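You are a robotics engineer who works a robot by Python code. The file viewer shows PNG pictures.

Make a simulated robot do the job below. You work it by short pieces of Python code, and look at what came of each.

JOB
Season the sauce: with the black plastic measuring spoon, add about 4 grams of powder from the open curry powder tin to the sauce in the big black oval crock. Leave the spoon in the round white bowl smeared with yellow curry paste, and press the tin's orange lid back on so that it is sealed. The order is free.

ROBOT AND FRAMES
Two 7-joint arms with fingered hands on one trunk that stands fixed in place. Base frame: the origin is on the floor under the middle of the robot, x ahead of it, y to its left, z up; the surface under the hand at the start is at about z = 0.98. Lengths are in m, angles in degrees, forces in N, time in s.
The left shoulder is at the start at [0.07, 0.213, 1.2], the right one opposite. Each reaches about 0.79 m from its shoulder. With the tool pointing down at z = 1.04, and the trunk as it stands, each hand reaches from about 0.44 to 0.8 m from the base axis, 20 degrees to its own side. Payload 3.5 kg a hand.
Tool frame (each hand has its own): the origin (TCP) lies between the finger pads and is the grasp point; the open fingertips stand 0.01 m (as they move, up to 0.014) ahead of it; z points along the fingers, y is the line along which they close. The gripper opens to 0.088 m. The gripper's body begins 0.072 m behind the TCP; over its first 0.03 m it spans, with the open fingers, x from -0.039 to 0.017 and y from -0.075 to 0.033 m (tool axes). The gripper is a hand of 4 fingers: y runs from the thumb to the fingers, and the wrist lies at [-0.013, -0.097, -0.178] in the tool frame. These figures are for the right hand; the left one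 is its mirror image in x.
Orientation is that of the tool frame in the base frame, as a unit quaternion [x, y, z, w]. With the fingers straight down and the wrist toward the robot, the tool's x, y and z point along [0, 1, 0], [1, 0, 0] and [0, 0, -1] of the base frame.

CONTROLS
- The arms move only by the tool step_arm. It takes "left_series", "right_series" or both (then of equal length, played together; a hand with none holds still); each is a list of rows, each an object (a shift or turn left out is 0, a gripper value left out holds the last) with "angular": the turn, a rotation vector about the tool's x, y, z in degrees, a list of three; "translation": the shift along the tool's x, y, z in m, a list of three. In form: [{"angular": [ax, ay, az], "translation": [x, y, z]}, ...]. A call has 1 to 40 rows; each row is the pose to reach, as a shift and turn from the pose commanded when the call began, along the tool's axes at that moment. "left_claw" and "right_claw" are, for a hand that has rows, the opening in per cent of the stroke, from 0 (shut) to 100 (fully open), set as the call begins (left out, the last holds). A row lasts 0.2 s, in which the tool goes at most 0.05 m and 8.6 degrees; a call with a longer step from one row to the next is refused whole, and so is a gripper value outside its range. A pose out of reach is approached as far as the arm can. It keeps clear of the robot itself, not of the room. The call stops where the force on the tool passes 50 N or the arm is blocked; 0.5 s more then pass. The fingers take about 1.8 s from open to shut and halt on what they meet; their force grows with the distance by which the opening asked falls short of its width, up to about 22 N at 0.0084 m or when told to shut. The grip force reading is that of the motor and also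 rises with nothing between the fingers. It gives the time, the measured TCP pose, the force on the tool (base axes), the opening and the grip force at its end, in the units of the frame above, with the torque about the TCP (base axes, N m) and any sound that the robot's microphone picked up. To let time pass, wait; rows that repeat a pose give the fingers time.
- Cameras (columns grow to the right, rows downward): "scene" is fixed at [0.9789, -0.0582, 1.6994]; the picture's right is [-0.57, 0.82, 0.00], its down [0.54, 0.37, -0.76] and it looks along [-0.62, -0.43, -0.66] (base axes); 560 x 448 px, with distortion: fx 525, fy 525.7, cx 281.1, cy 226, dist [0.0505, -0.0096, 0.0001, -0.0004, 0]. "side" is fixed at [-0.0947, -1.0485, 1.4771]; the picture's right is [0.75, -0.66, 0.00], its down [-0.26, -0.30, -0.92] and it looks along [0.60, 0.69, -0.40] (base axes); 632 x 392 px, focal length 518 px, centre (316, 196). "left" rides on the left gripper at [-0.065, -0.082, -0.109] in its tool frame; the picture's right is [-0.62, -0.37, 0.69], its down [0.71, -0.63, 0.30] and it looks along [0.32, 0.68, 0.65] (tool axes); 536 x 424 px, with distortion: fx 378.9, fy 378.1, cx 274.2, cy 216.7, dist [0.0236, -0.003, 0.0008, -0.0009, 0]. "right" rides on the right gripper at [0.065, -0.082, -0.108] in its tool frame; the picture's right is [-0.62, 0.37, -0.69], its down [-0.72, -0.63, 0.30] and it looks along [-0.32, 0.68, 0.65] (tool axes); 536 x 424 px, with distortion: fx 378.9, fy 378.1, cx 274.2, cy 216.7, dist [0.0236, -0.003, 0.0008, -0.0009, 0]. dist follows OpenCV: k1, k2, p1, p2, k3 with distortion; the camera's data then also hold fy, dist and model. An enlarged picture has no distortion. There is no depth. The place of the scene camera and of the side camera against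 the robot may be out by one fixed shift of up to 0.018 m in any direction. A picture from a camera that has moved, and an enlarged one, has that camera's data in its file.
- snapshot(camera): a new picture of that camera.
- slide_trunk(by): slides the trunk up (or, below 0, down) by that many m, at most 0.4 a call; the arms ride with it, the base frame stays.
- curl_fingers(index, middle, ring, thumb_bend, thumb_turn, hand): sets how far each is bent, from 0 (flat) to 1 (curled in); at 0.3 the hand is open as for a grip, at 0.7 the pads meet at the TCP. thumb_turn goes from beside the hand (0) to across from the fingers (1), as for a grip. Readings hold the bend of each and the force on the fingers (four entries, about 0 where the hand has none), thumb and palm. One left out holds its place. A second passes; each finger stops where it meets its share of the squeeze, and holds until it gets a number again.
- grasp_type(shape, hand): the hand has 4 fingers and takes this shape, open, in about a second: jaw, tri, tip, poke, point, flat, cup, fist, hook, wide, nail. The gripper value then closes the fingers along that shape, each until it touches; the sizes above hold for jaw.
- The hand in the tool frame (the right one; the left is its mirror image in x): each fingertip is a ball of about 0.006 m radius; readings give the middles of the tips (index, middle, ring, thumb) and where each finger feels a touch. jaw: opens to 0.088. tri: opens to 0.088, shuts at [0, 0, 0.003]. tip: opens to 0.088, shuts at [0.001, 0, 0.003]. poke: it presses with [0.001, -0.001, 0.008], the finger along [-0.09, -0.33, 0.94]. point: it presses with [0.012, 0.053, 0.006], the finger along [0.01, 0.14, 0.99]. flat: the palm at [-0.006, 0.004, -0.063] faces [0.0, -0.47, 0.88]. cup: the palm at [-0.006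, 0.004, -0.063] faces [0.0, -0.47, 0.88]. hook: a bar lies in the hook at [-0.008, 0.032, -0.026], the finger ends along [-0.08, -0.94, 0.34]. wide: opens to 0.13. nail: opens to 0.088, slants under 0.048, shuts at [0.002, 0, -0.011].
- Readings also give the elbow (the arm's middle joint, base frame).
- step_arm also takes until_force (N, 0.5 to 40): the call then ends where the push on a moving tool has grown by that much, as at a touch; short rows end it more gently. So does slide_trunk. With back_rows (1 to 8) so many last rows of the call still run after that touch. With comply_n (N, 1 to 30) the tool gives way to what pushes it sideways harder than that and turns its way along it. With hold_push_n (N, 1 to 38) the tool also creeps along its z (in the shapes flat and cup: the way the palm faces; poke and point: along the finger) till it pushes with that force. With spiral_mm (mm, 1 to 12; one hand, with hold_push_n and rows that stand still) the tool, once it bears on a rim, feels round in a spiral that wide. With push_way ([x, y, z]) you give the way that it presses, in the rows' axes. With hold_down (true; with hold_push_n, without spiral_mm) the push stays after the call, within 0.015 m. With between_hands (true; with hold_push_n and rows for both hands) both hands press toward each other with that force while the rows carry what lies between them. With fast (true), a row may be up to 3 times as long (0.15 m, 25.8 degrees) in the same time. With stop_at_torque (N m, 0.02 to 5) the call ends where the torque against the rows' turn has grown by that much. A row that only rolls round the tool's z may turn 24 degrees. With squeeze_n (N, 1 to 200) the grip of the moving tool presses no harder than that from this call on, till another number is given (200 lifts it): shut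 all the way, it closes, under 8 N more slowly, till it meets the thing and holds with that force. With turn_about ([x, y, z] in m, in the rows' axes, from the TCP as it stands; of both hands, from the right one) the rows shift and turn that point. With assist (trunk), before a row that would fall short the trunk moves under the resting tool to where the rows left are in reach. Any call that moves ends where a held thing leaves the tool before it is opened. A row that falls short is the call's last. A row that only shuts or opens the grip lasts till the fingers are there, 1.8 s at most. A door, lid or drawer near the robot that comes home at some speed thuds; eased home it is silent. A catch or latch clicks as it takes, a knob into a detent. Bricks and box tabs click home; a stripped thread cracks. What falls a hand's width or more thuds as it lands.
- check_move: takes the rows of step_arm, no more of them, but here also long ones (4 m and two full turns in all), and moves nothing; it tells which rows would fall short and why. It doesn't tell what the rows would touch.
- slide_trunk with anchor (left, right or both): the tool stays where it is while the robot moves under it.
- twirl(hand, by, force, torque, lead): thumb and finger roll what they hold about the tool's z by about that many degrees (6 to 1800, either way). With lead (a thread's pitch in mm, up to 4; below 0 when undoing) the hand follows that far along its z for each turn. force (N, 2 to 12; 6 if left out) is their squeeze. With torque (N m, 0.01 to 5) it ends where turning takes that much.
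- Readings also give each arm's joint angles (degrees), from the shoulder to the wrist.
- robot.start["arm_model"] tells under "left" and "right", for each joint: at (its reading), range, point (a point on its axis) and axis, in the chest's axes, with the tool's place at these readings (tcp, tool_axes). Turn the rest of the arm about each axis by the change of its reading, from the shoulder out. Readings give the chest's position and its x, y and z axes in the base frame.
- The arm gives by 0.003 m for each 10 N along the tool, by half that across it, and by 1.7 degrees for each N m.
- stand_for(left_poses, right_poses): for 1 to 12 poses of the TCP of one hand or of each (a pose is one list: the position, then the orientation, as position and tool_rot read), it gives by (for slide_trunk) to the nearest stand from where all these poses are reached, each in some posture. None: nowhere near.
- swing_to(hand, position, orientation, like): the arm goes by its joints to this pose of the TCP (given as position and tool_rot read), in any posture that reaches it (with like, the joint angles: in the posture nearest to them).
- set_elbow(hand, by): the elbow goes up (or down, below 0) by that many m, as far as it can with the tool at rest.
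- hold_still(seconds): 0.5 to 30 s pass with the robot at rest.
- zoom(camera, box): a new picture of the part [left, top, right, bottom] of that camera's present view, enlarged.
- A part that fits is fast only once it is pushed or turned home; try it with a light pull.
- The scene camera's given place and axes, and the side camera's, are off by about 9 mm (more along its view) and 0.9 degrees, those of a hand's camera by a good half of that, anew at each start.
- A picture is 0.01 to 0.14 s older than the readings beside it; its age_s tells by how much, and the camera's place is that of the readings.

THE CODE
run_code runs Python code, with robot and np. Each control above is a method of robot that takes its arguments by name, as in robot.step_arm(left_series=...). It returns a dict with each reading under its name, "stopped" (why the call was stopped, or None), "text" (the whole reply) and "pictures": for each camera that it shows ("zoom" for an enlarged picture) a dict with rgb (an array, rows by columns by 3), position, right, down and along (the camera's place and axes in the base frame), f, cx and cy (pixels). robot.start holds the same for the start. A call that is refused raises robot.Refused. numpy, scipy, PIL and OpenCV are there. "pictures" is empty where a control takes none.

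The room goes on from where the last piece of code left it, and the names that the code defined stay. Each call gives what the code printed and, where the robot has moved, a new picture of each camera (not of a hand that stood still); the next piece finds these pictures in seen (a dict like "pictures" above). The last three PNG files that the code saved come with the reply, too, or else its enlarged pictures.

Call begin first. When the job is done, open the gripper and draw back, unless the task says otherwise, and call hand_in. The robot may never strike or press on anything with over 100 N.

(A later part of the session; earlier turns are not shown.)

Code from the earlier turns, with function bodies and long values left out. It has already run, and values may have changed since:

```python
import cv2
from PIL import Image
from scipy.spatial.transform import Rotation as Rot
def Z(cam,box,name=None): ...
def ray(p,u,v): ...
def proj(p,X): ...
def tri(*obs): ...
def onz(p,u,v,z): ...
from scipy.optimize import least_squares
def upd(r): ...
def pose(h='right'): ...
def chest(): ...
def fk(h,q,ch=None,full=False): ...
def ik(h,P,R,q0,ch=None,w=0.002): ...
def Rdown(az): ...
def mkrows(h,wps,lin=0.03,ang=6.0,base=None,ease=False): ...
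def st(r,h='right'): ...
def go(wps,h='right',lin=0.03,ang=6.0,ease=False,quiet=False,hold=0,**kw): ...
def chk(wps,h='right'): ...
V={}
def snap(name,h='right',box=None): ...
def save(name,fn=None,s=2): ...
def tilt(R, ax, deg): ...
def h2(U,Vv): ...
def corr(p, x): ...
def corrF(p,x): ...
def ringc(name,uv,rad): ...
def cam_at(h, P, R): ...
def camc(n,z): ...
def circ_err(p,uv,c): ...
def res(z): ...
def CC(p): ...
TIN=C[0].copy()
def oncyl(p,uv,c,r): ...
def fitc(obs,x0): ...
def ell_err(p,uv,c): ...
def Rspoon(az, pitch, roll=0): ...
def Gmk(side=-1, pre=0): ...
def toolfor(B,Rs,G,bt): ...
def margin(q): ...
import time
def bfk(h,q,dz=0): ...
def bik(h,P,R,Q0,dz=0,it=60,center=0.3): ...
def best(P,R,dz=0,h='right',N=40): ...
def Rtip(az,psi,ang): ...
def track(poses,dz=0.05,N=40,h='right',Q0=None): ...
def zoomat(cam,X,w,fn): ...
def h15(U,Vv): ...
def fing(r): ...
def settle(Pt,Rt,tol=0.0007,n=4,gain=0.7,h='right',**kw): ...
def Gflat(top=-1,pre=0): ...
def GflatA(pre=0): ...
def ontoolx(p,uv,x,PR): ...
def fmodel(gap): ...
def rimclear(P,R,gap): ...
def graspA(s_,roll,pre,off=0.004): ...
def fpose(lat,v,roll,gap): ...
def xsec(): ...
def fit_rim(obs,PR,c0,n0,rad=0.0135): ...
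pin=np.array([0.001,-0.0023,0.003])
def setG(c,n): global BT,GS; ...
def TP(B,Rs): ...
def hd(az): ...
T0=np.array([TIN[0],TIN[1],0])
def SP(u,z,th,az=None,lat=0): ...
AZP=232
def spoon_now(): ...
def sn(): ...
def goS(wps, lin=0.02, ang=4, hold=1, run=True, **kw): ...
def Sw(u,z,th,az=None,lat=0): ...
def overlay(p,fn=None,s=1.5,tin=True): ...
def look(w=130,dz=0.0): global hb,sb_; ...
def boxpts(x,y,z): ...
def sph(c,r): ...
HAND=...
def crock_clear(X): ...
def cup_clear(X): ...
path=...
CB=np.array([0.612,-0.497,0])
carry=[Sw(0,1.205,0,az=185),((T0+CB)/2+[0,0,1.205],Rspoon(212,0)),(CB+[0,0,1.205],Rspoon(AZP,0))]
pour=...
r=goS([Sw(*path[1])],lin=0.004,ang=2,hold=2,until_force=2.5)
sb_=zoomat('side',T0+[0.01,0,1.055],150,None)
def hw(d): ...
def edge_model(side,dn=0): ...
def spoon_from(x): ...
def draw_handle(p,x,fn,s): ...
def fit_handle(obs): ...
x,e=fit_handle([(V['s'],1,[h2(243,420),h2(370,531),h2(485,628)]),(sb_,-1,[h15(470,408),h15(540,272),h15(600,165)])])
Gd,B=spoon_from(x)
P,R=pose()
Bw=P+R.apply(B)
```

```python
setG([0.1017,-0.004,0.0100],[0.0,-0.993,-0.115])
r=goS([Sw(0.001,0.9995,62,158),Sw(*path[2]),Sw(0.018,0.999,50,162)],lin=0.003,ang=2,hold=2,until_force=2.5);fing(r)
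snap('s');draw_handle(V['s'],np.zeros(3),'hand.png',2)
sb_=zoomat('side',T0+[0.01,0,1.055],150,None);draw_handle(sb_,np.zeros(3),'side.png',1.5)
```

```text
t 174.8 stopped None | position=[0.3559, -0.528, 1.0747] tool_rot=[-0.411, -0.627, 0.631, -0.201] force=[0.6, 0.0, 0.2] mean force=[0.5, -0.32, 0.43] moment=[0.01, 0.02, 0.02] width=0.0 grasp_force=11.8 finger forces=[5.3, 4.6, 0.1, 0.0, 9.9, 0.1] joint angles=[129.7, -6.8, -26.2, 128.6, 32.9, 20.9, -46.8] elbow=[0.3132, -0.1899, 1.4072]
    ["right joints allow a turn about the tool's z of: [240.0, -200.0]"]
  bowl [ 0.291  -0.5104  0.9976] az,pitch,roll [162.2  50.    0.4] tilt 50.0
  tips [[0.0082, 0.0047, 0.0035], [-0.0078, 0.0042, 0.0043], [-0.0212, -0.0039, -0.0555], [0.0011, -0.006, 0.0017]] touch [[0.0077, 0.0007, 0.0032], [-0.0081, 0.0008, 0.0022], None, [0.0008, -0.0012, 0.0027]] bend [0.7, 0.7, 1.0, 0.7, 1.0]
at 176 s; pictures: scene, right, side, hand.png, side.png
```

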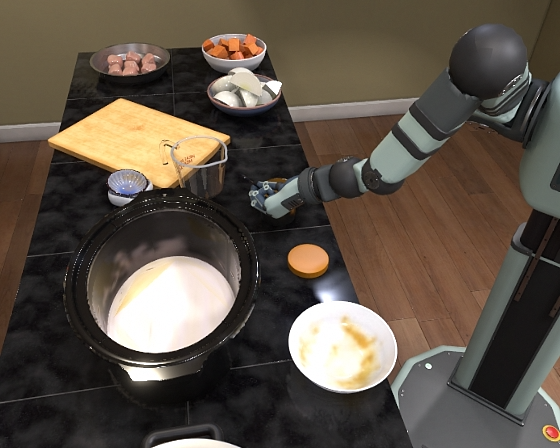

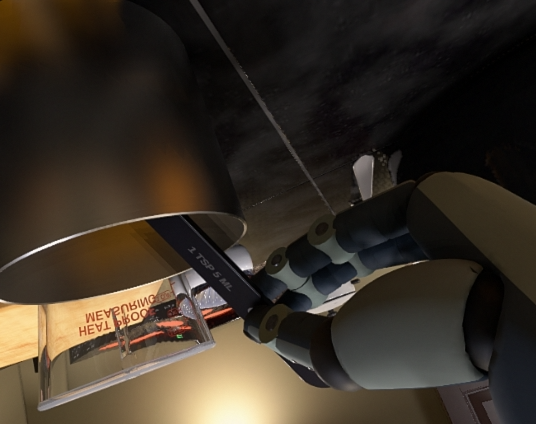

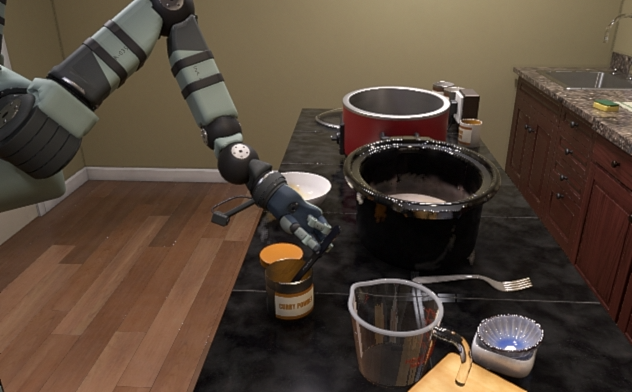

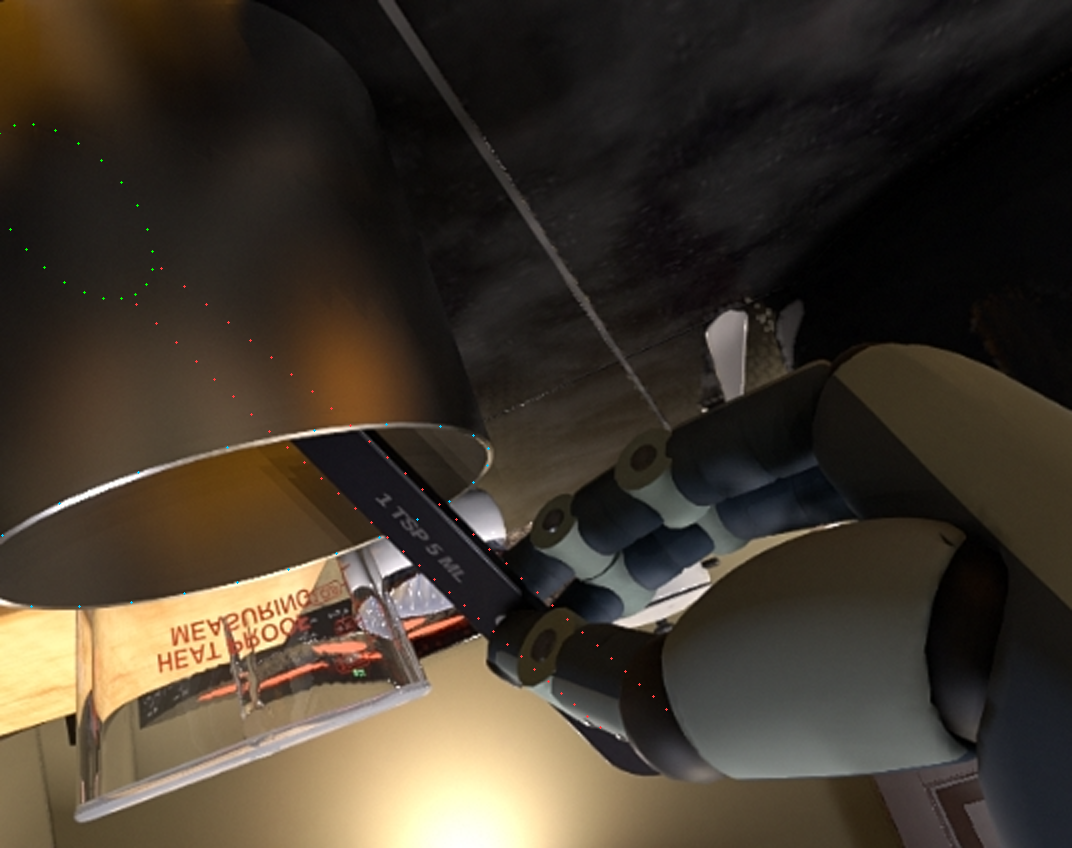

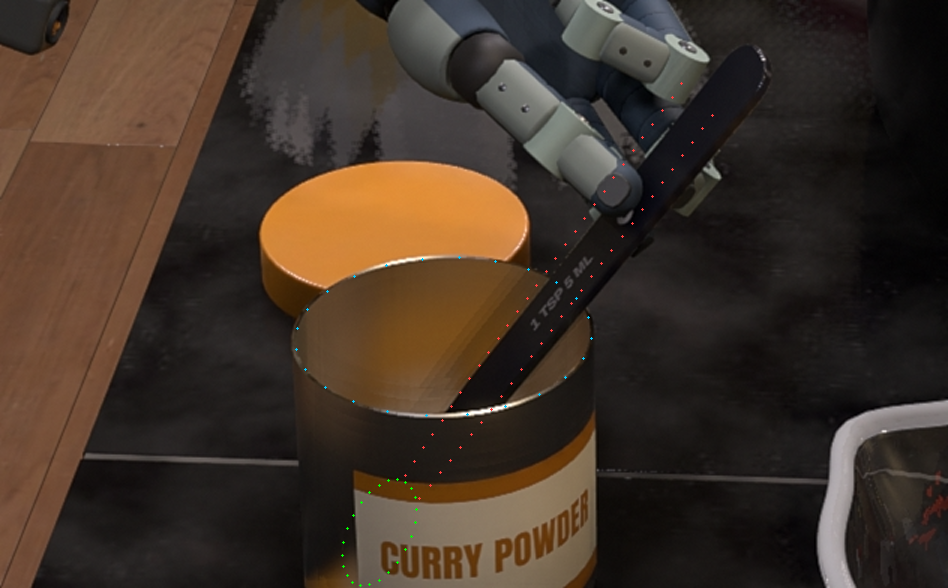

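```python
r=goS([Sw(0.019,1.012,42,164),Sw(0.017,1.03,29,168),Sw(*path[6])],lin=0.004,ang=2.5,hold=1);fing(r)
r=goS([Sw(0.002,1.085,3,180)],lin=0.005,ang=2.5,hold=2);fing(r)
def look2(w=110):
    global hb,sb_
    B,_=spoon_now();hb=snap('h_',box=[0,20,200,180]);overlay(hb,'hand.png')
    sb_=zoomat('side',B+[0.01,0,-0.012],w,None);overlay(sb_,'side.png')
look2()
```

```text
t 183.4 stopped None | position=[0.3934, -0.5231, 1.0915] tool_rot=[0.173, 0.734, -0.654, 0.06] force=[0.7, -0.6, -0.5] moment=[0.02, -0.02, -0.03] width=0.0 grasp_force=11.7 finger forces=[5.0, 5.6, 0.0, 0.0, 10.6, 0.0] joint angles=[135.7, -6.1, -28.8, 116.9, 20.0, -4.6, -90.5] elbow=[0.2924, -0.1944, 1.4306]
    ["right joints allow a turn about the tool's z of: [280.0, -120.0]"]
  bowl [ 0.2958 -0.5154  1.0619] az,pitch,roll [173.6  17.9  -0.4] tilt 17.9
  tips [[0.007, 0.0045, 0.0023], [-0.0069, 0.0042, 0.0024], [-0.0212, -0.0039, -0.0555], [0.0009, -0.0061, 0.0022]] touch [[0.0084, 0.0012, 0.0019], [-0.0059, -0.0003, 0.0035], None, [0.0016, -0.0023, 0.0026]] bend [0.7, 0.71, 1.0, 0.7, 1.0]
t 185.5 stopped None | position=[0.4079, -0.5104, 1.0871] tool_rot=[0.047, 0.744, -0.666, 0.001] force=[0.8, -0.2, -1.1] mean force=[-0.24, 0.21, 0.17] moment=[0.02, 0.02, -0.01] width=0.0 grasp_force=12.5 finger forces=[5.0, 6.1, 0.0, 0.0, 10.6, 0.0] joint angles=[132.0, -9.2, -28.7, 111.8, 19.2, -14.5, -102.7] elbow=[0.3052, -0.1778, 1.4184]
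    ["right joints allow a turn about the tool's z of: [290.0, -90.0]"]
  bowl [ 0.3058 -0.5138  1.0834] az,pitch,roll [-179.9    3.2    0.4] tilt 3.2
  tips [[0.0078, 0.0047, 0.0028], [-0.0054, 0.0035, 0.0033], [-0.0212, -0.0039, -0.0555], [0.0009, -0.0061, 0.0022]] touch [[0.0078, 0.0021, 0.0028], [-0.006, 0.0002, 0.0034], None, [0.0009, -0.0019, 0.003]] bend [0.7, 0.71, 1.0, 0.7, 1.0]
at 186 s; pictures: scene, right, side, hand.png, side.png
```

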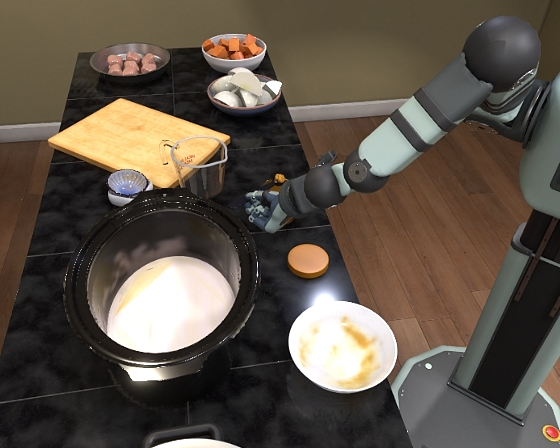

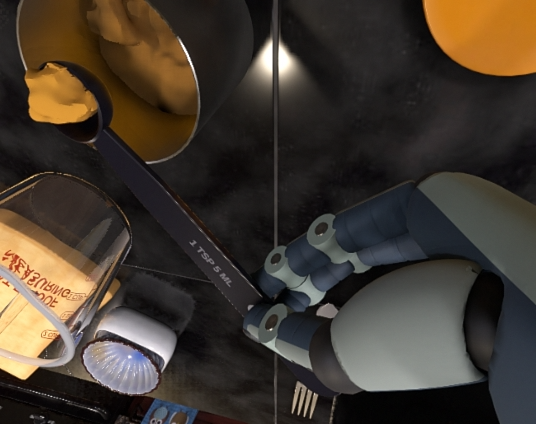

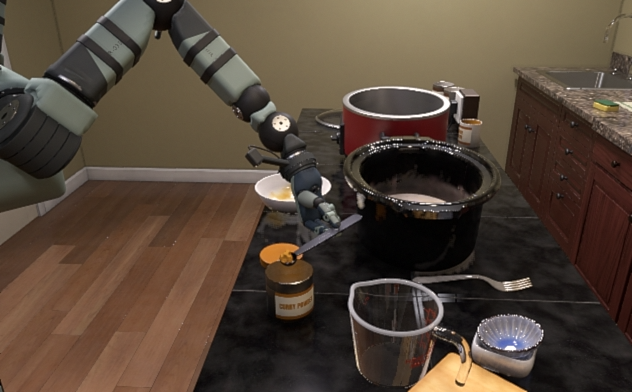

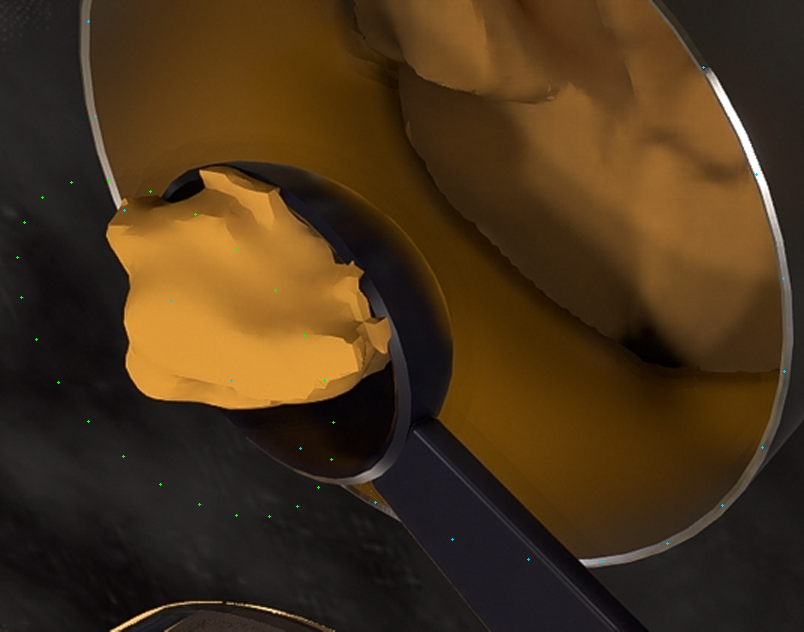

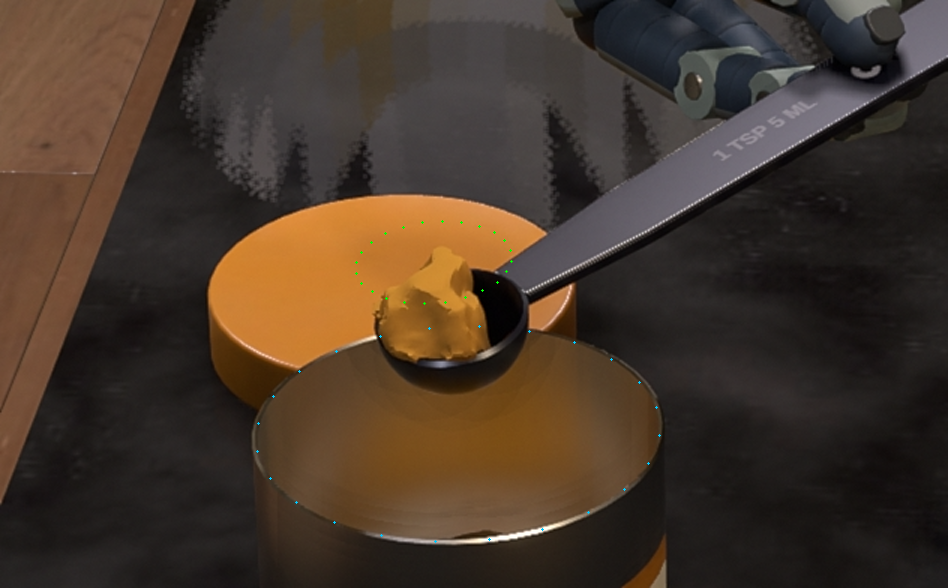

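```python
c,n,rad,e=fit_rim([(CC(hb),[h15(*x) for x in[(165,195),(190,168),(225,163),(280,182),(380,290),(410,390),(400,455),(350,486),(290,472),(250,443)]],1),(CC(sb_),[h15(*x) for x in[(376,325),(400,360),(450,367),(505,348),(530,310),(515,280),(480,268)]],.8)],pose(),BT+[0,0.01,0],GS.apply([0,0,1]))
print(c,n,rad,e.round(1),'old',BT);setG(c,n);sn()
B,_=spoon_now()
L1={}
L1['h']=snap('h_',box=[10,45,130,145]);overlay(L1['h'],'hand.png',tin=False)
L1['d']=zoomat('side',B,60,None);overlay(L1['d'],'side.png',tin=False)
L1['s']=zoomat('scene',B,50,None);overlay(L1['s'],'scene.png',tin=False)
```

```text
[0.1002 0.0069 0.013 ] [ 0.1218 -0.9907 -0.0603] 0.013599910071928196 [ 0.  -0.2 -0.1 -0.  -0.1  0.1  0.1  0.2 -0.   0.   0.3  0.2  0.1 -0.1 -0.2 -0.2 -0.   0.1] old [ 0.1017 -0.004   0.01  ]
  bowl [ 0.3078 -0.5157  1.0724] az,pitch,roll [-178.8    9.5   -2. ] tilt 9.7
at 186 s; pictures: hand.png, side.png, scene.png
```

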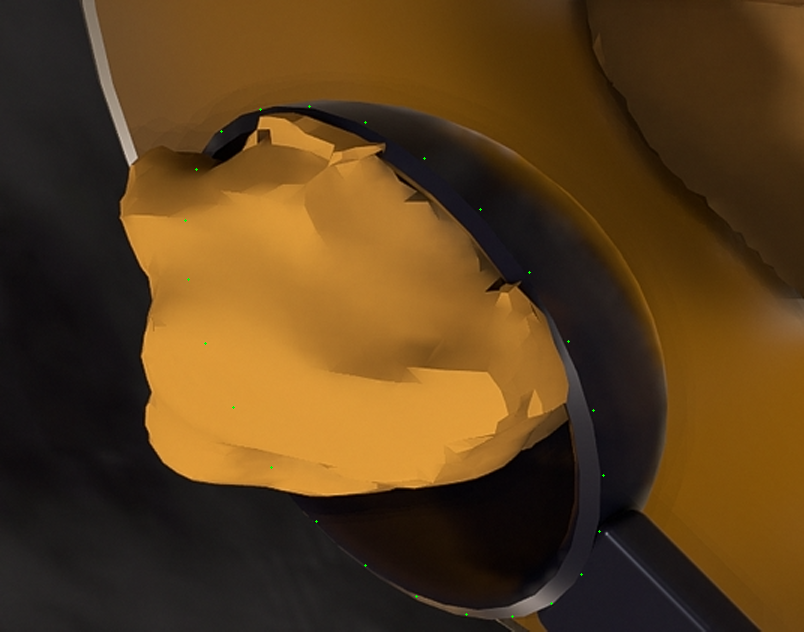

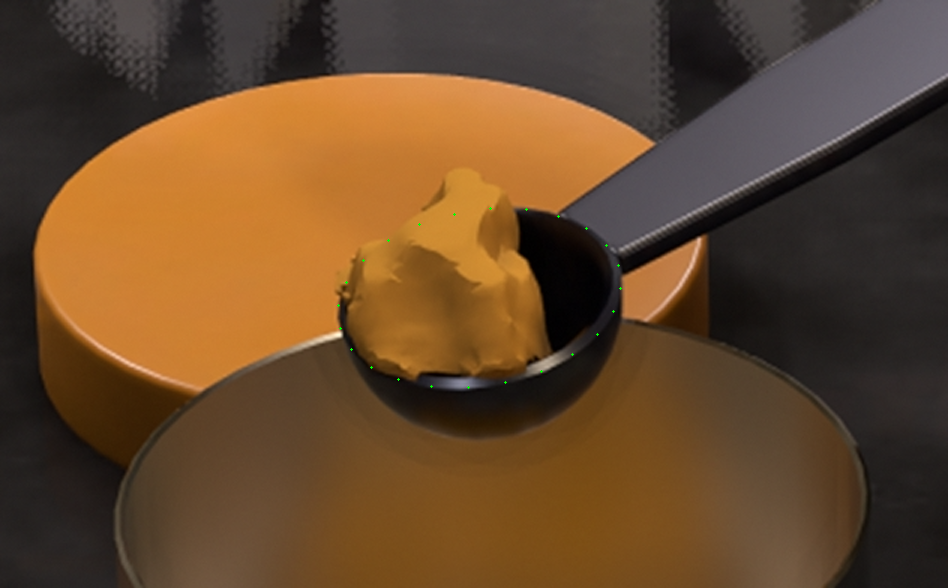

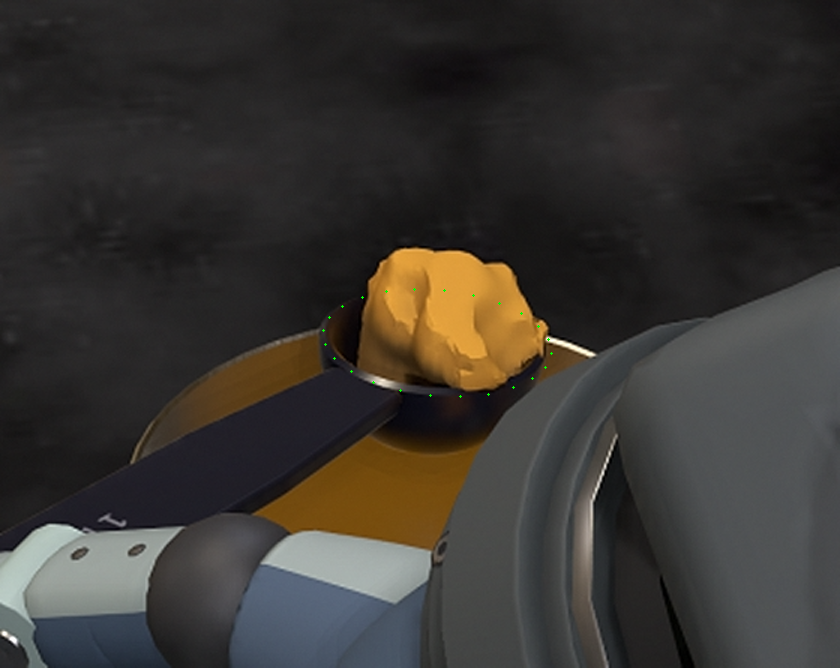

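```python
def polymask(p,poly):
    H,Wd=p['rgb'].shape[:2];m=np.zeros((int(H*1.5)+1,int(Wd*1.5)+1),np.uint8);cv2.fillPoly(m,[np.array(poly,np.int32)],1);return m
RI=0.0124
def carve(views,B,Rs,step=0.0005):
    g=np.arange(-0.016,0.0161,step);gz=np.arange(-0.0135,0.02,step)+step/2
    X=np.stack(np.meshgrid(g,g,gz,indexing='ij'),-1).reshape(-1,3)
    keep=np.where(X[:,2]<0,np.linalg.norm(X,axis=1)<RI,np.linalg.norm(X[:,:2],axis=1)<0.0135);X=X[keep];ok=np.ones(len(X),bool)
    for p,m,off in views:
        q=CC(p);uv=(proj(q,B+Rs.apply(X))+.5)*1.5-.5+off;ui=np.clip(np.round(uv).astype(int),0,[m.shape[1]-1,m.shape[0]-1])
        inside=m[ui[:,1],ui[:,0]]>0
        o=Rs.inv().apply(q['position']-B);d=o-X;t=np.where(X[:,2]<0,-X[:,2]/d[:,2],0);hit=X+t[:,None]*d
        vis=(X[:,2]>=0)|(np.linalg.norm(hit[:,:2],axis=1)<RI-0.0006)
        ok&=inside|~vis
    Y=X[ok];v=step**3*1e6
    print('hull mL',round(len(Y)*v,2),'below rim',round((Y[:,2]<0).sum()*v,2),'above',round((Y[:,2]>=0).sum()*v,2),'max h',Y[:,2].max().round(4),'bowl cap',round(2/3*np.pi*RI**3*1e6,2))
    return Y
B,_=spoon_now();Rs=pose()[1]*GS
mh=polymask(L1['h'],[(121,210),(133,163),(160,147),(215,160),(255,135),(262,117),(300,113),(385,150),(470,235),(520,285),(555,335),(568,400),(520,450),(440,485),(320,495),(200,480),(148,440),(143,350),(150,280)])
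md=polymask(L1['d'],[(345,300),(358,250),(390,238),(425,208),(447,173),(470,168),(505,195),(520,225),(520,255),(540,290),(550,355),(510,375),(440,375),(390,375),(355,340)])
ms=polymask(L1['s'],[(358,370),(363,320),(370,280),(400,248),(460,250),(485,263),(510,266),(530,310),(547,325),(540,355),(500,385),(460,390),(410,380)])
Y=carve([(L1['h'],mh,np.array([-4,3])),(L1['d'],md,np.array([0,0])),(L1['s'],ms,np.array([-2,-1]))],B,Rs)
def hmap(Y,fn):
    H=np.full((65,65),-0.014);ij=np.round((Y[:,:2]+0.016)/0.0005).astype(int);np.maximum.at(H,(ij[:,0],ij[:,1]),Y[:,2])
    print((H[::-4,::-4]*1000).round().astype(int))
hmap(Y,None)
```

```text
hull mL 5.92 below rim 3.22 above 2.69 max h 0.0133 bowl cap 3.99
[[-14 -14 -14 -14 -14 -14 -14 -14 -14 -14 -14 -14 -14 -14 -14 -14 -14]
 [-14 -14 -14 -14 -14 -14 -14 -14 -14 -14 -14 -14 -14 -14 -14 -14 -14]
 [-14 -14 -14 -14 -14   2   3   4   5   6   3 -14 -14 -14 -14 -14 -14]
 [-14 -14 -14 -14   3   4   4   5   6   7   6   3 -14 -14 -14 -14 -14]
 [-14 -14 -14   4   5   6   6   7   7   8   8   6   4   0 -14 -14 -14]
 [-14 -14   3   6   7   7   8   9   9   9   9   7   6   4 -14 -14 -14]
 [-14 -14   2   5   7   8   9  10  10  10   9   7   5   4   2 -14 -14]
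 [-14 -14   0   4   7   8  10  11  11  11   9   7   5   3   2 -14 -14]
 [-14 -14 -14   1   4   6   9  11  12  13  11   8   6   4   1 -14 -14]
 [-14 -14   0  -6  -4   3   6   9  12  13  12   9   6   4   2 -14 -14]
 [-14 -14 -14 -14 -14 -14   1   5   8  11  11   9   8   5   2 -14 -14]
 [-14 -14 -14 -14 -14 -14  -9 -10   0   7   8   8   7   6   4 -14 -14]
 [-14 -14 -14 -14 -14 -14  -7 -14 -14  -4  -3   5   5   5 -14 -14 -14]
 [-14 -14 -14 -14 -14 -14 -14 -14 -14 -14 -14   0 -14 -14 -14 -14 -14]
 [-14 -14 -14 -14 -14 -14 -14   0   0   0 -14 -14 -14 -14 -14 -14 -14]
 [-14 -14 -14 -14 -14 -14 -14 -14 -14 -14 -14 -14 -14 -14 -14 -14 -14]
 [-14 -14 -14 -14 -14 -14 -14 -14 -14 -14 -14 -14 -14 -14 -14 -14 -14]]
at 186 s; pictures: none, as the robot has not moved
```

```python
r=goS([Sw(0.0,1.08,0,180)],lin=0.004,ang=2,hold=1)
t0=time.time();M=[]
for i in range(3):
    r=upd(robot.hold_still(seconds=30));M.append(r['right_mean force']+r['left_mean force']);print(M[-1],r['right_fingertips'],round(time.time()-t0,1))
look2()
```

```text
t 187.6 stopped None | position=[0.41, -0.5132, 1.0783] tool_rot=[0.0, 0.732, -0.678, -0.07] force=[-0.4, 0.2, -0.6] moment=[0.02, 0.0, 0.01] width=0.0 grasp_force=12.3 finger forces=[5.3, 5.5, 0.0, 0.1, 10.7, 0.0] joint angles=[125.5, -10.3, -29.9, 105.1, 21.4, -23.9, -107.0] elbow=[0.3238, -0.1765, 1.3872]
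    ["right joints allow a turn about the tool's z of: [300.0, -100.0]"]
  bowl [ 0.3088 -0.516   1.0808] az,pitch,roll [179.9  -0.2  -0.5] tilt 0.5
[-0.04, 0.01, -0.18, -0.03, -0.04, -0.01] [[0.0071, 0.0035, 0.0026], [-0.0079, 0.0042, 0.0028], [-0.0212, -0.0039, -0.0555], [-0.0005, -0.0065, 0.0024]] 24.9
[-0.03, -0.01, -0.11, 0.03, -0.03, -0.04] [[0.0072, 0.0061, 0.0036], [-0.0079, 0.0042, 0.0028], [-0.0212, -0.0039, -0.0555], [-0.0005, -0.0065, 0.0024]] 51.0
[0.0, -0.03, -0.13, 0.0, 0.0, 0.06] [[0.0078, 0.003, 0.003], [-0.0078, 0.005, 0.0035], [-0.0212, -0.0039, -0.0555], [-0.0005, -0.0065, 0.0024]] 78.7
at 278 s; pictures: scene, right, side, hand.png, side.png
```

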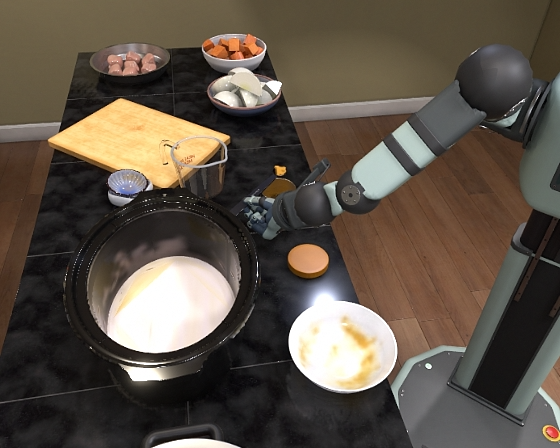

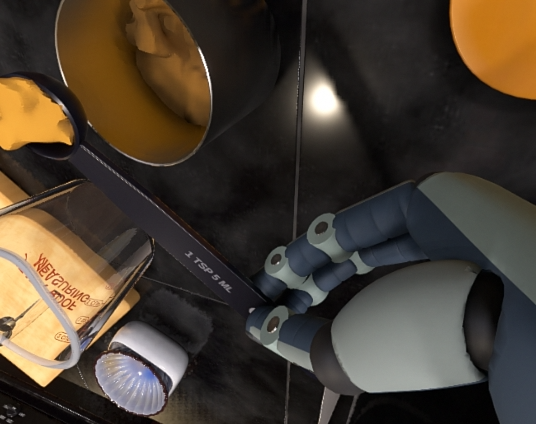

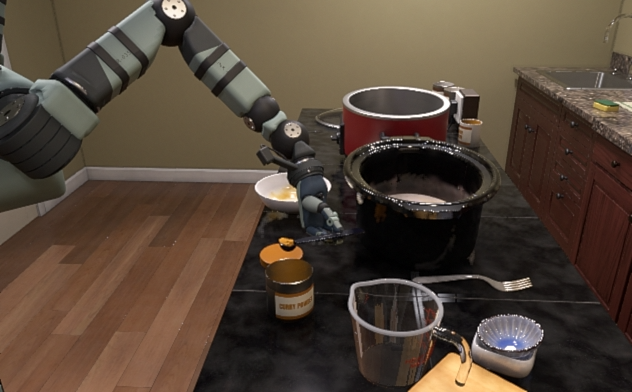

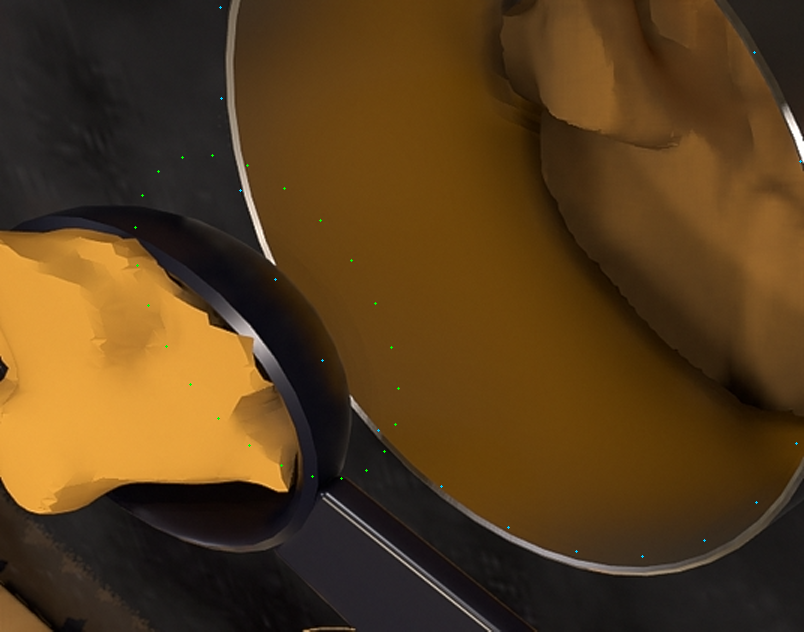

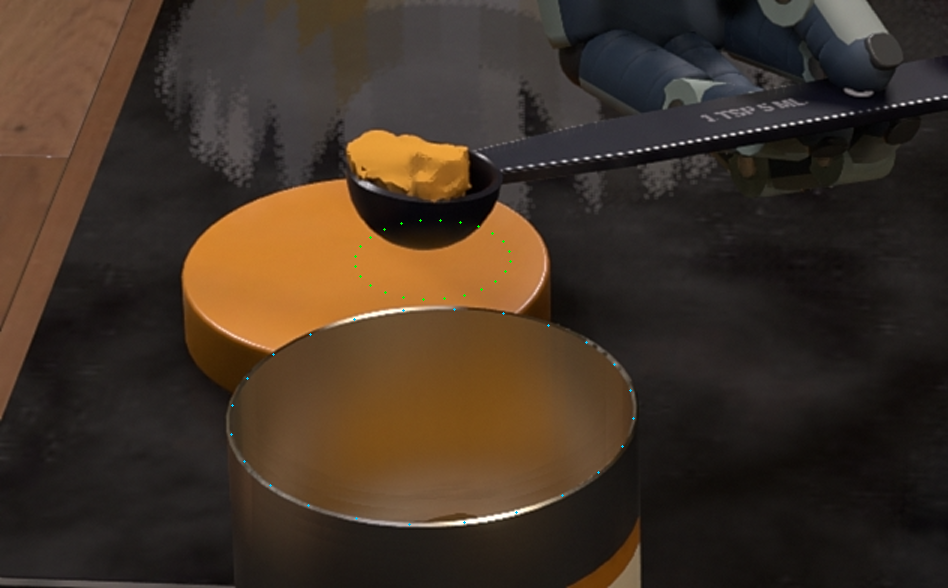

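```python
c,n,rad,e=fit_rim([(CC(hb),[h15(*x) for x in[(20,228),(70,217),(130,226),(200,275),(270,350),(310,440),(315,490),(290,535),(240,552),(170,533),(110,497)]],1),(CC(sb_),[h15(*x) for x in[(346,170),(375,190),(425,203),(480,195),(501,178),(490,158),(470,150)]],.8)],pose(),BT+[0,-0.016,0],GS.apply([0,0,1]))
print(c,n,rad,e.round(1),'old',BT);setG(c,n);sn()
B,_=spoon_now()
L1={}
L1['h']=snap('h_',box=[0,60,120,160]);overlay(L1['h'],'hand.png',tin=False)
L1['d']=zoomat('side',B,60,None);overlay(L1['d'],'side.png',tin=False)
L1['s']=zoomat('scene',B,50,None);overlay(L1['s'],'scene.png',tin=False)
```

```text
[ 0.0989 -0.0079  0.0086] [-0.0238 -0.9922 -0.1221] 0.01325861969588378 [ 0.3  0.5 -0.   0.4  0.2  0.1 -0.3 -0.3 -0.3  0.  -0.  -1.4 -0.2 -0.4  0.2  1.   0.5  0.4 -0.2] old [0.1002 0.0069 0.013 ]
  bowl [ 0.3122 -0.5132  1.0953] az,pitch,roll [178.2  -8.7   2.5] tilt 9.1
at 278 s; pictures: hand.png, side.png, scene.png
```

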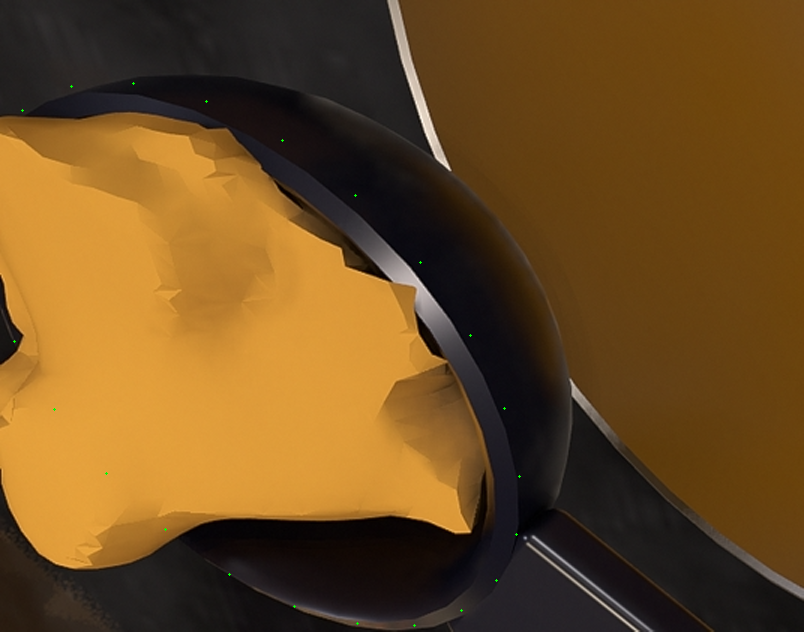

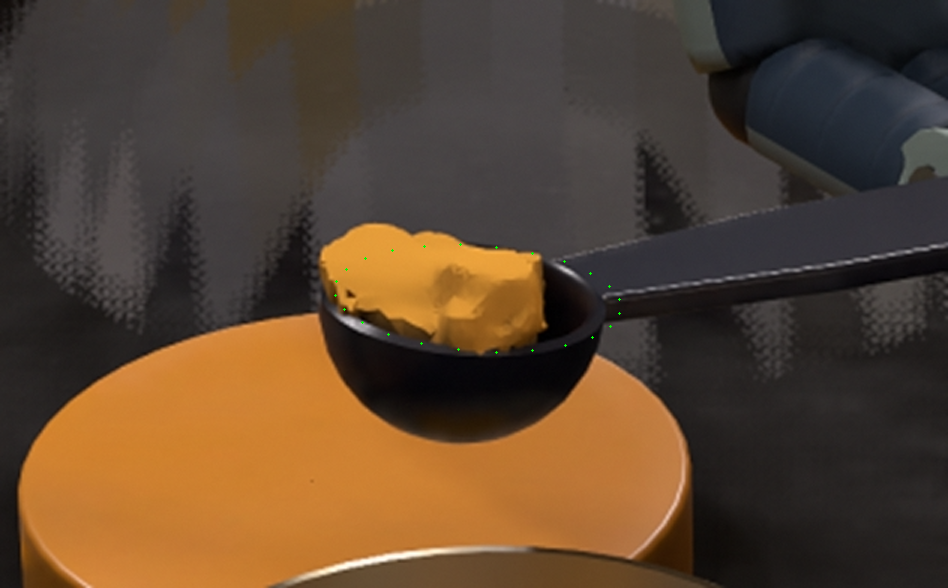

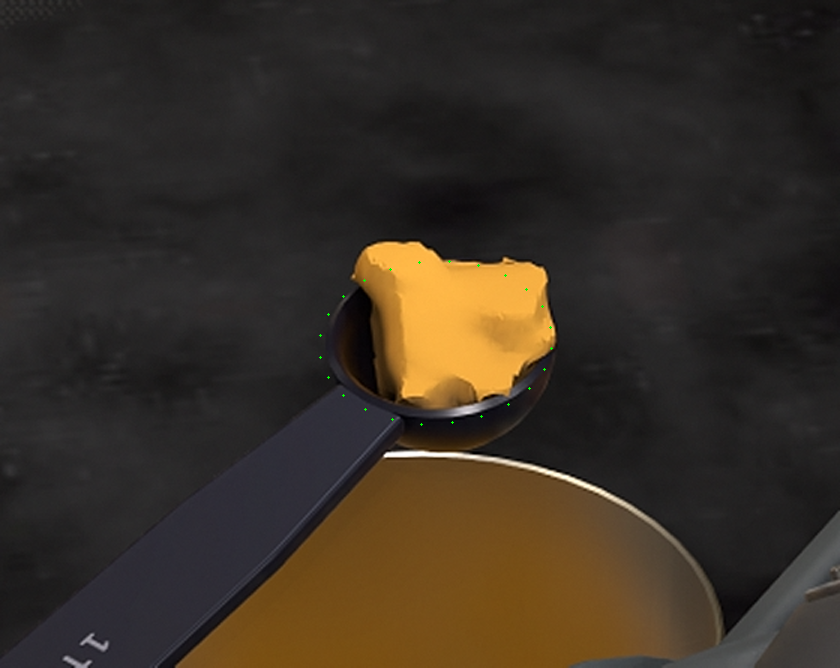

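```python
mh=polymask(L1['h'],[(0,117),(130,112),(230,130),(290,200),(415,290),(450,365),(488,450),(472,532),(400,517),(210,520),(140,555),(80,570),(20,530),(-30,450),(-10,370),(-60,200)])
md=polymask(L1['d'],[(321,260),(340,238),(375,223),(440,232),(470,247),(540,253),(546,330),(520,348),(480,352),(430,338),(380,312),(340,308)])
ms=polymask(L1['s'],[(353,275),(370,245),(415,241),(445,260),(510,258),(545,267),(556,340),(515,375),(505,397),(440,405),(400,405),(380,380),(372,305)])
B,_=spoon_now();Y=carve([(L1['h'],mh,np.array([-4,10])),(L1['d'],md,np.array([-14,2])),(L1['s'],ms,np.array([6,-7]))],B,pose()[1]*GS)
setG([0.1005,0.002,0.0105],[0.05,-0.993,-0.10])
r=goS([Sw(0,1.13,0,185),carry[0]],lin=0.008,ang=2,hold=0,quiet=True)
r=goS(carry[1:],lin=0.011,ang=2,hold=2);fing(r)
hb=snap('h_',box=[0,20,200,180]);overlay(hb,'hand.png',tin=False)
```

```text
hull mL 5.37 below rim 3.4 above 1.97 max h 0.0083 bowl cap 3.99
  bowl [ 0.3082 -0.5163  1.2053] az,pitch,roll [-174.9   -0.4    0.2] tilt 0.4
t 287.6 stopped None | position=[0.6724, -0.4162, 1.2041] tool_rot=[-0.317, 0.67, -0.621, 0.257] force=[0.2, 0.4, 0.8] mean force=[0.27, 0.09, 0.04] moment=[-0.03, -0.01, 0.0] width=0.0001 grasp_force=12.0 finger forces=[5.8, 4.4, 0.0, 0.0, 10.2, 0.0] joint angles=[133.5, -8.4, -24.7, 76.6, 6.1, -22.3, -147.2] elbow=[0.2989, -0.1822, 1.4213]
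    ["right joints allow a turn about the tool's z of: [360.0, -40.0]"]
  bowl [ 0.6129 -0.4979  1.206 ] az,pitch,roll [-127.9    0.1    0.1] tilt 0.2
  tips [[0.0057, 0.0037, 0.0027], [-0.0087, 0.0032, 0.0031], [-0.0212, -0.0039, -0.0555], [-0.0007, -0.0061, 0.0015]] touch [[0.0055, 0.0008, 0.0021], [-0.0081, 0.0012, 0.0028], None, [-0.0015, -0.0016, 0.0016]] bend [0.7, 0.71, 1.0, 0.7, 1.0]
at 288 s; pictures: scene, right, side, hand.png
```

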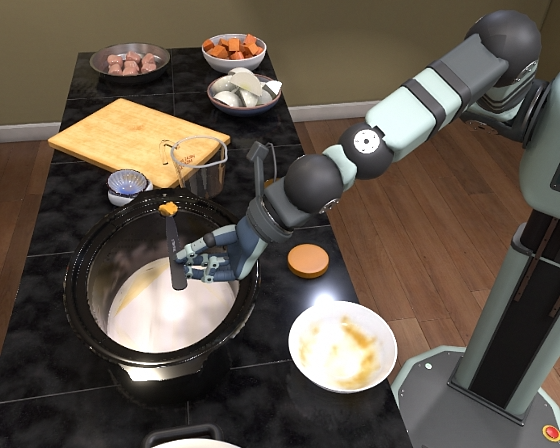

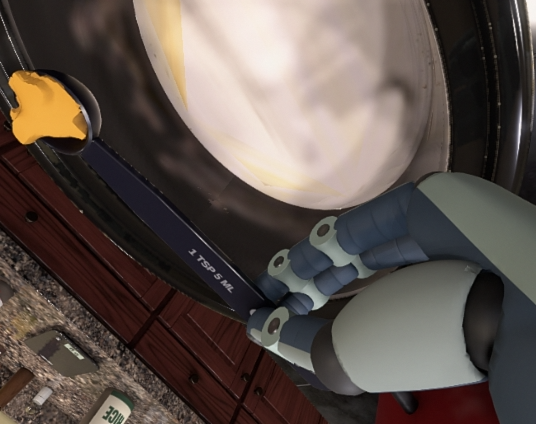

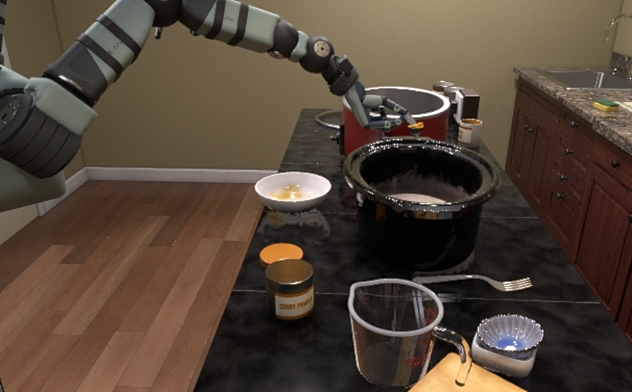

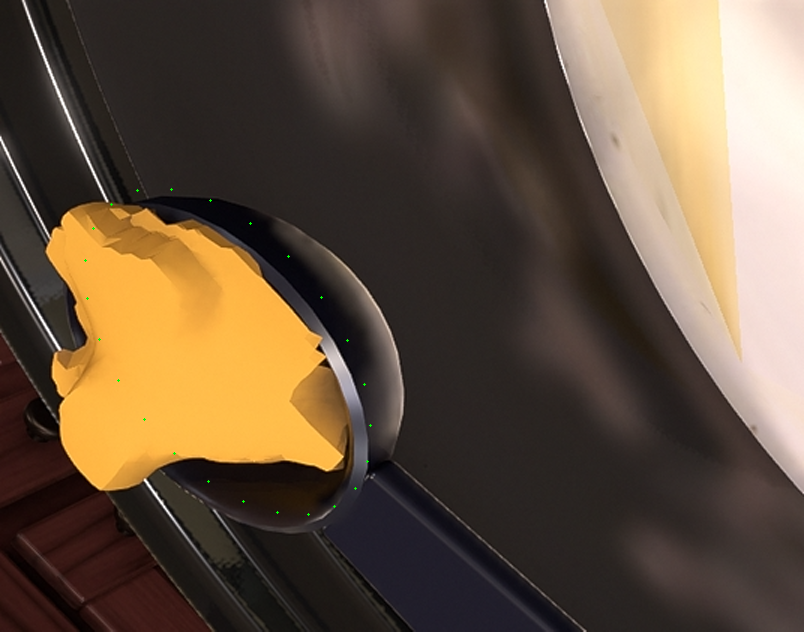

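```python
r=goS(pour[:3],lin=0.01,ang=3.5,hold=3);fing(r)
h1=snap('h_',box=[0,20,200,180]);Image.fromarray(h1['rgb']).save('hand95.png')
r=goS(pour[3:],lin=0.008,ang=3.5,hold=3);fing(r)
h1=snap('h_',box=[0,20,200,180]);Image.fromarray(h1['rgb']).save('hand135.png')
z_=zoomat('scene',[0.63,-0.49,1.05],170,'crock.png')
```

```text
t 294.7 stopped None | position=[0.6038, -0.4994, 1.27] tool_rot=[0.218, 0.694, -0.174, 0.663] force=[-0.4, -0.1, -0.9] mean force=[-0.17, -0.26, 0.05] moment=[-0.02, -0.02, 0.01] width=0.0001 grasp_force=11.6 finger forces=[5.3, 4.5, 0.0, 0.1, 9.6, 0.0] joint angles=[161.3, 43.3, -26.7, 95.0, -43.2, 13.1, -134.8] elbow=[0.1599, -0.4239, 1.4274]
    ["right joints allow a turn about the tool's z of: [90.0, -120.0]"]
  bowl [ 0.6112 -0.4961  1.1693] az,pitch,roll [ 47.8  84.7 176.1] tilt 95.3
  tips [[0.0071, 0.0036, 0.0028], [-0.0087, 0.0032, 0.0031], [-0.0212, -0.0039, -0.0555], [-0.0007, -0.0059, 0.002]] touch [[0.0071, 0.0017, 0.0033], [-0.0078, 0.0012, 0.0027], None, [0.0003, -0.0028, 0.0037]] bend [0.7, 0.7, 1.0, 0.7, 1.0]
t 298.4 stopped None | position=[0.567, -0.5504, 1.2995] tool_rot=[0.417, 0.565, 0.07, 0.708] force=[-0.3, -0.1, 0.0] mean force=[-0.15, -0.03, -0.17] moment=[-0.01, -0.01, 0.01] width=0.0001 grasp_force=11.8 finger forces=[5.7, 4.8, 0.0, 0.1, 10.6, 0.0] joint angles=[158.3, 58.5, -26.9, 89.0, -67.7, 22.9, -121.3] elbow=[0.1473, -0.4698, 1.3623]
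    ["right joints allow a turn about the tool's z of: [60.0, -170.0]"]
  bowl [ 0.6121 -0.4971  1.2264] az,pitch,roll [  52.3   45.2 -179.7] tilt 134.8
  tips [[0.0074, 0.0024, 0.0028], [-0.0087, 0.0032, 0.0031], [-0.0212, -0.0039, -0.0555], [-0.0013, -0.0068, 0.0015]] touch [[0.007, -0.0001, 0.0032], [-0.0079, 0.0013, 0.0032], None, [0.0005, -0.0028, 0.0034]] bend [0.71, 0.71, 1.0, 0.7, 1.0]
at 299 s; pictures: scene, right, side, hand95.png, hand135.png, crock.png
```

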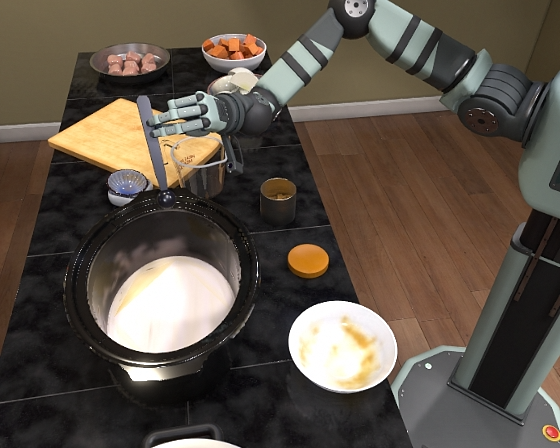

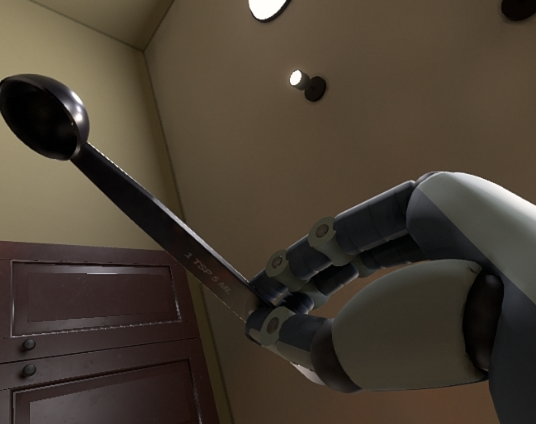

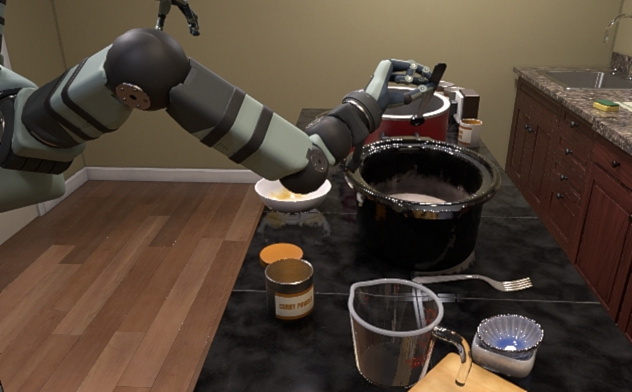

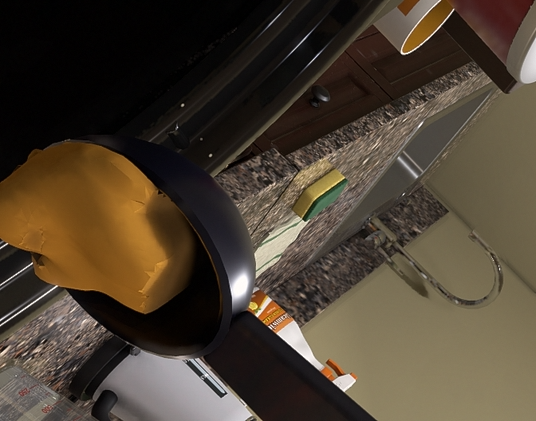

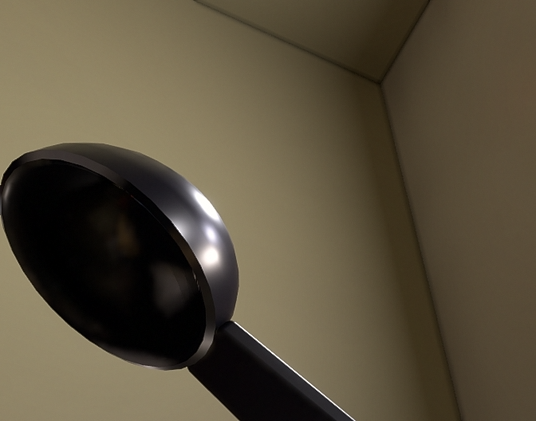

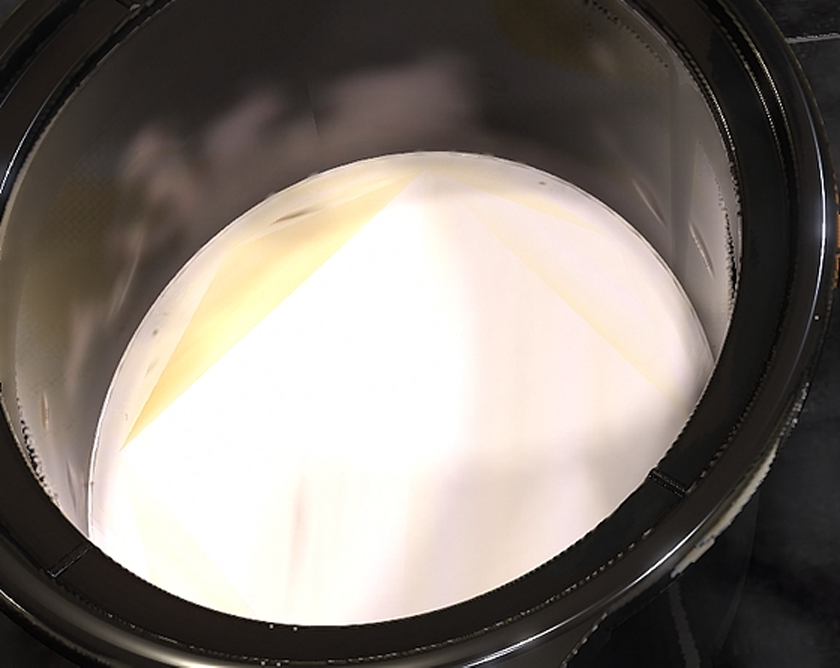

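```python
r=goS([(CB+[0,0,1.2],Rspoon(AZP,95)),(CB+[0,0,1.2],Rspoon(AZP,20)),(CB+[-0.02,-0.03,1.23],Rspoon(AZP,0))],ang=5,quiet=True)
snap('t');save('t','crock_h.png')
r=goS([((T0+CB)/2+[0,0,1.22],Rspoon(205,5)),(T0+[0.01,-0.07,1.17],Rspoon(185,8))],ang=5,lin=0.025,hold=2);fing(r)
snap('t2');save('t2','tin_h.png')
u,v=proj(CC('t2'),[TIN[0],TIN[1],1.03])[0];print(u,v)
tz=snap('t3',box=[int(max(0,u-90)),int(max(0,v-75)),int(max(0,u-90))+190,int(max(0,v-75))+150]);overlay(tz,'tin_z.png')
```

```text
bowl [ 0.5927 -0.5251  1.2291] az,pitch,roll [-127.8    0.     0.2] tilt 0.2
t 308.8 stopped None | position=[0.417, -0.5777, 1.1822] tool_rot=[0.021, 0.745, -0.665, 0.038] force=[-0.1, -1.1, -1.0] mean force=[-0.17, -0.45, 0.11] moment=[0.0, -0.05, 0.02] width=0.0001 grasp_force=11.7 finger forces=[6.0, 5.0, 0.1, 0.0, 10.8, 0.0] joint angles=[142.3, -3.9, -39.5, 105.8, 13.8, -17.7, -121.5] elbow=[0.2691, -0.2098, 1.4604]
    ["right joints allow a turn about the tool's z of: [80.0, -130.0]"]
  bowl [ 0.3173 -0.5898  1.1705] az,pitch,roll [-174.9    7.8   -0.2] tilt 7.8
  tips [[0.0079, 0.0044, 0.0023], [-0.0087, 0.0032, 0.0031], [-0.0212, -0.0039, -0.0555], [0.0002, -0.0063, 0.0016]] touch [[0.0064, 0.0001, 0.0029], [-0.0085, 0.0011, 0.0034], None, [0.0004, -0.0021, 0.0028]] bend [0.71, 0.71, 1.0, 0.7, 1.0]
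302.2972151201827 -117.4404130992516
at 309 s; pictures: scene, right, side, crock_h.png, tin_h.png, tin_z.png
```

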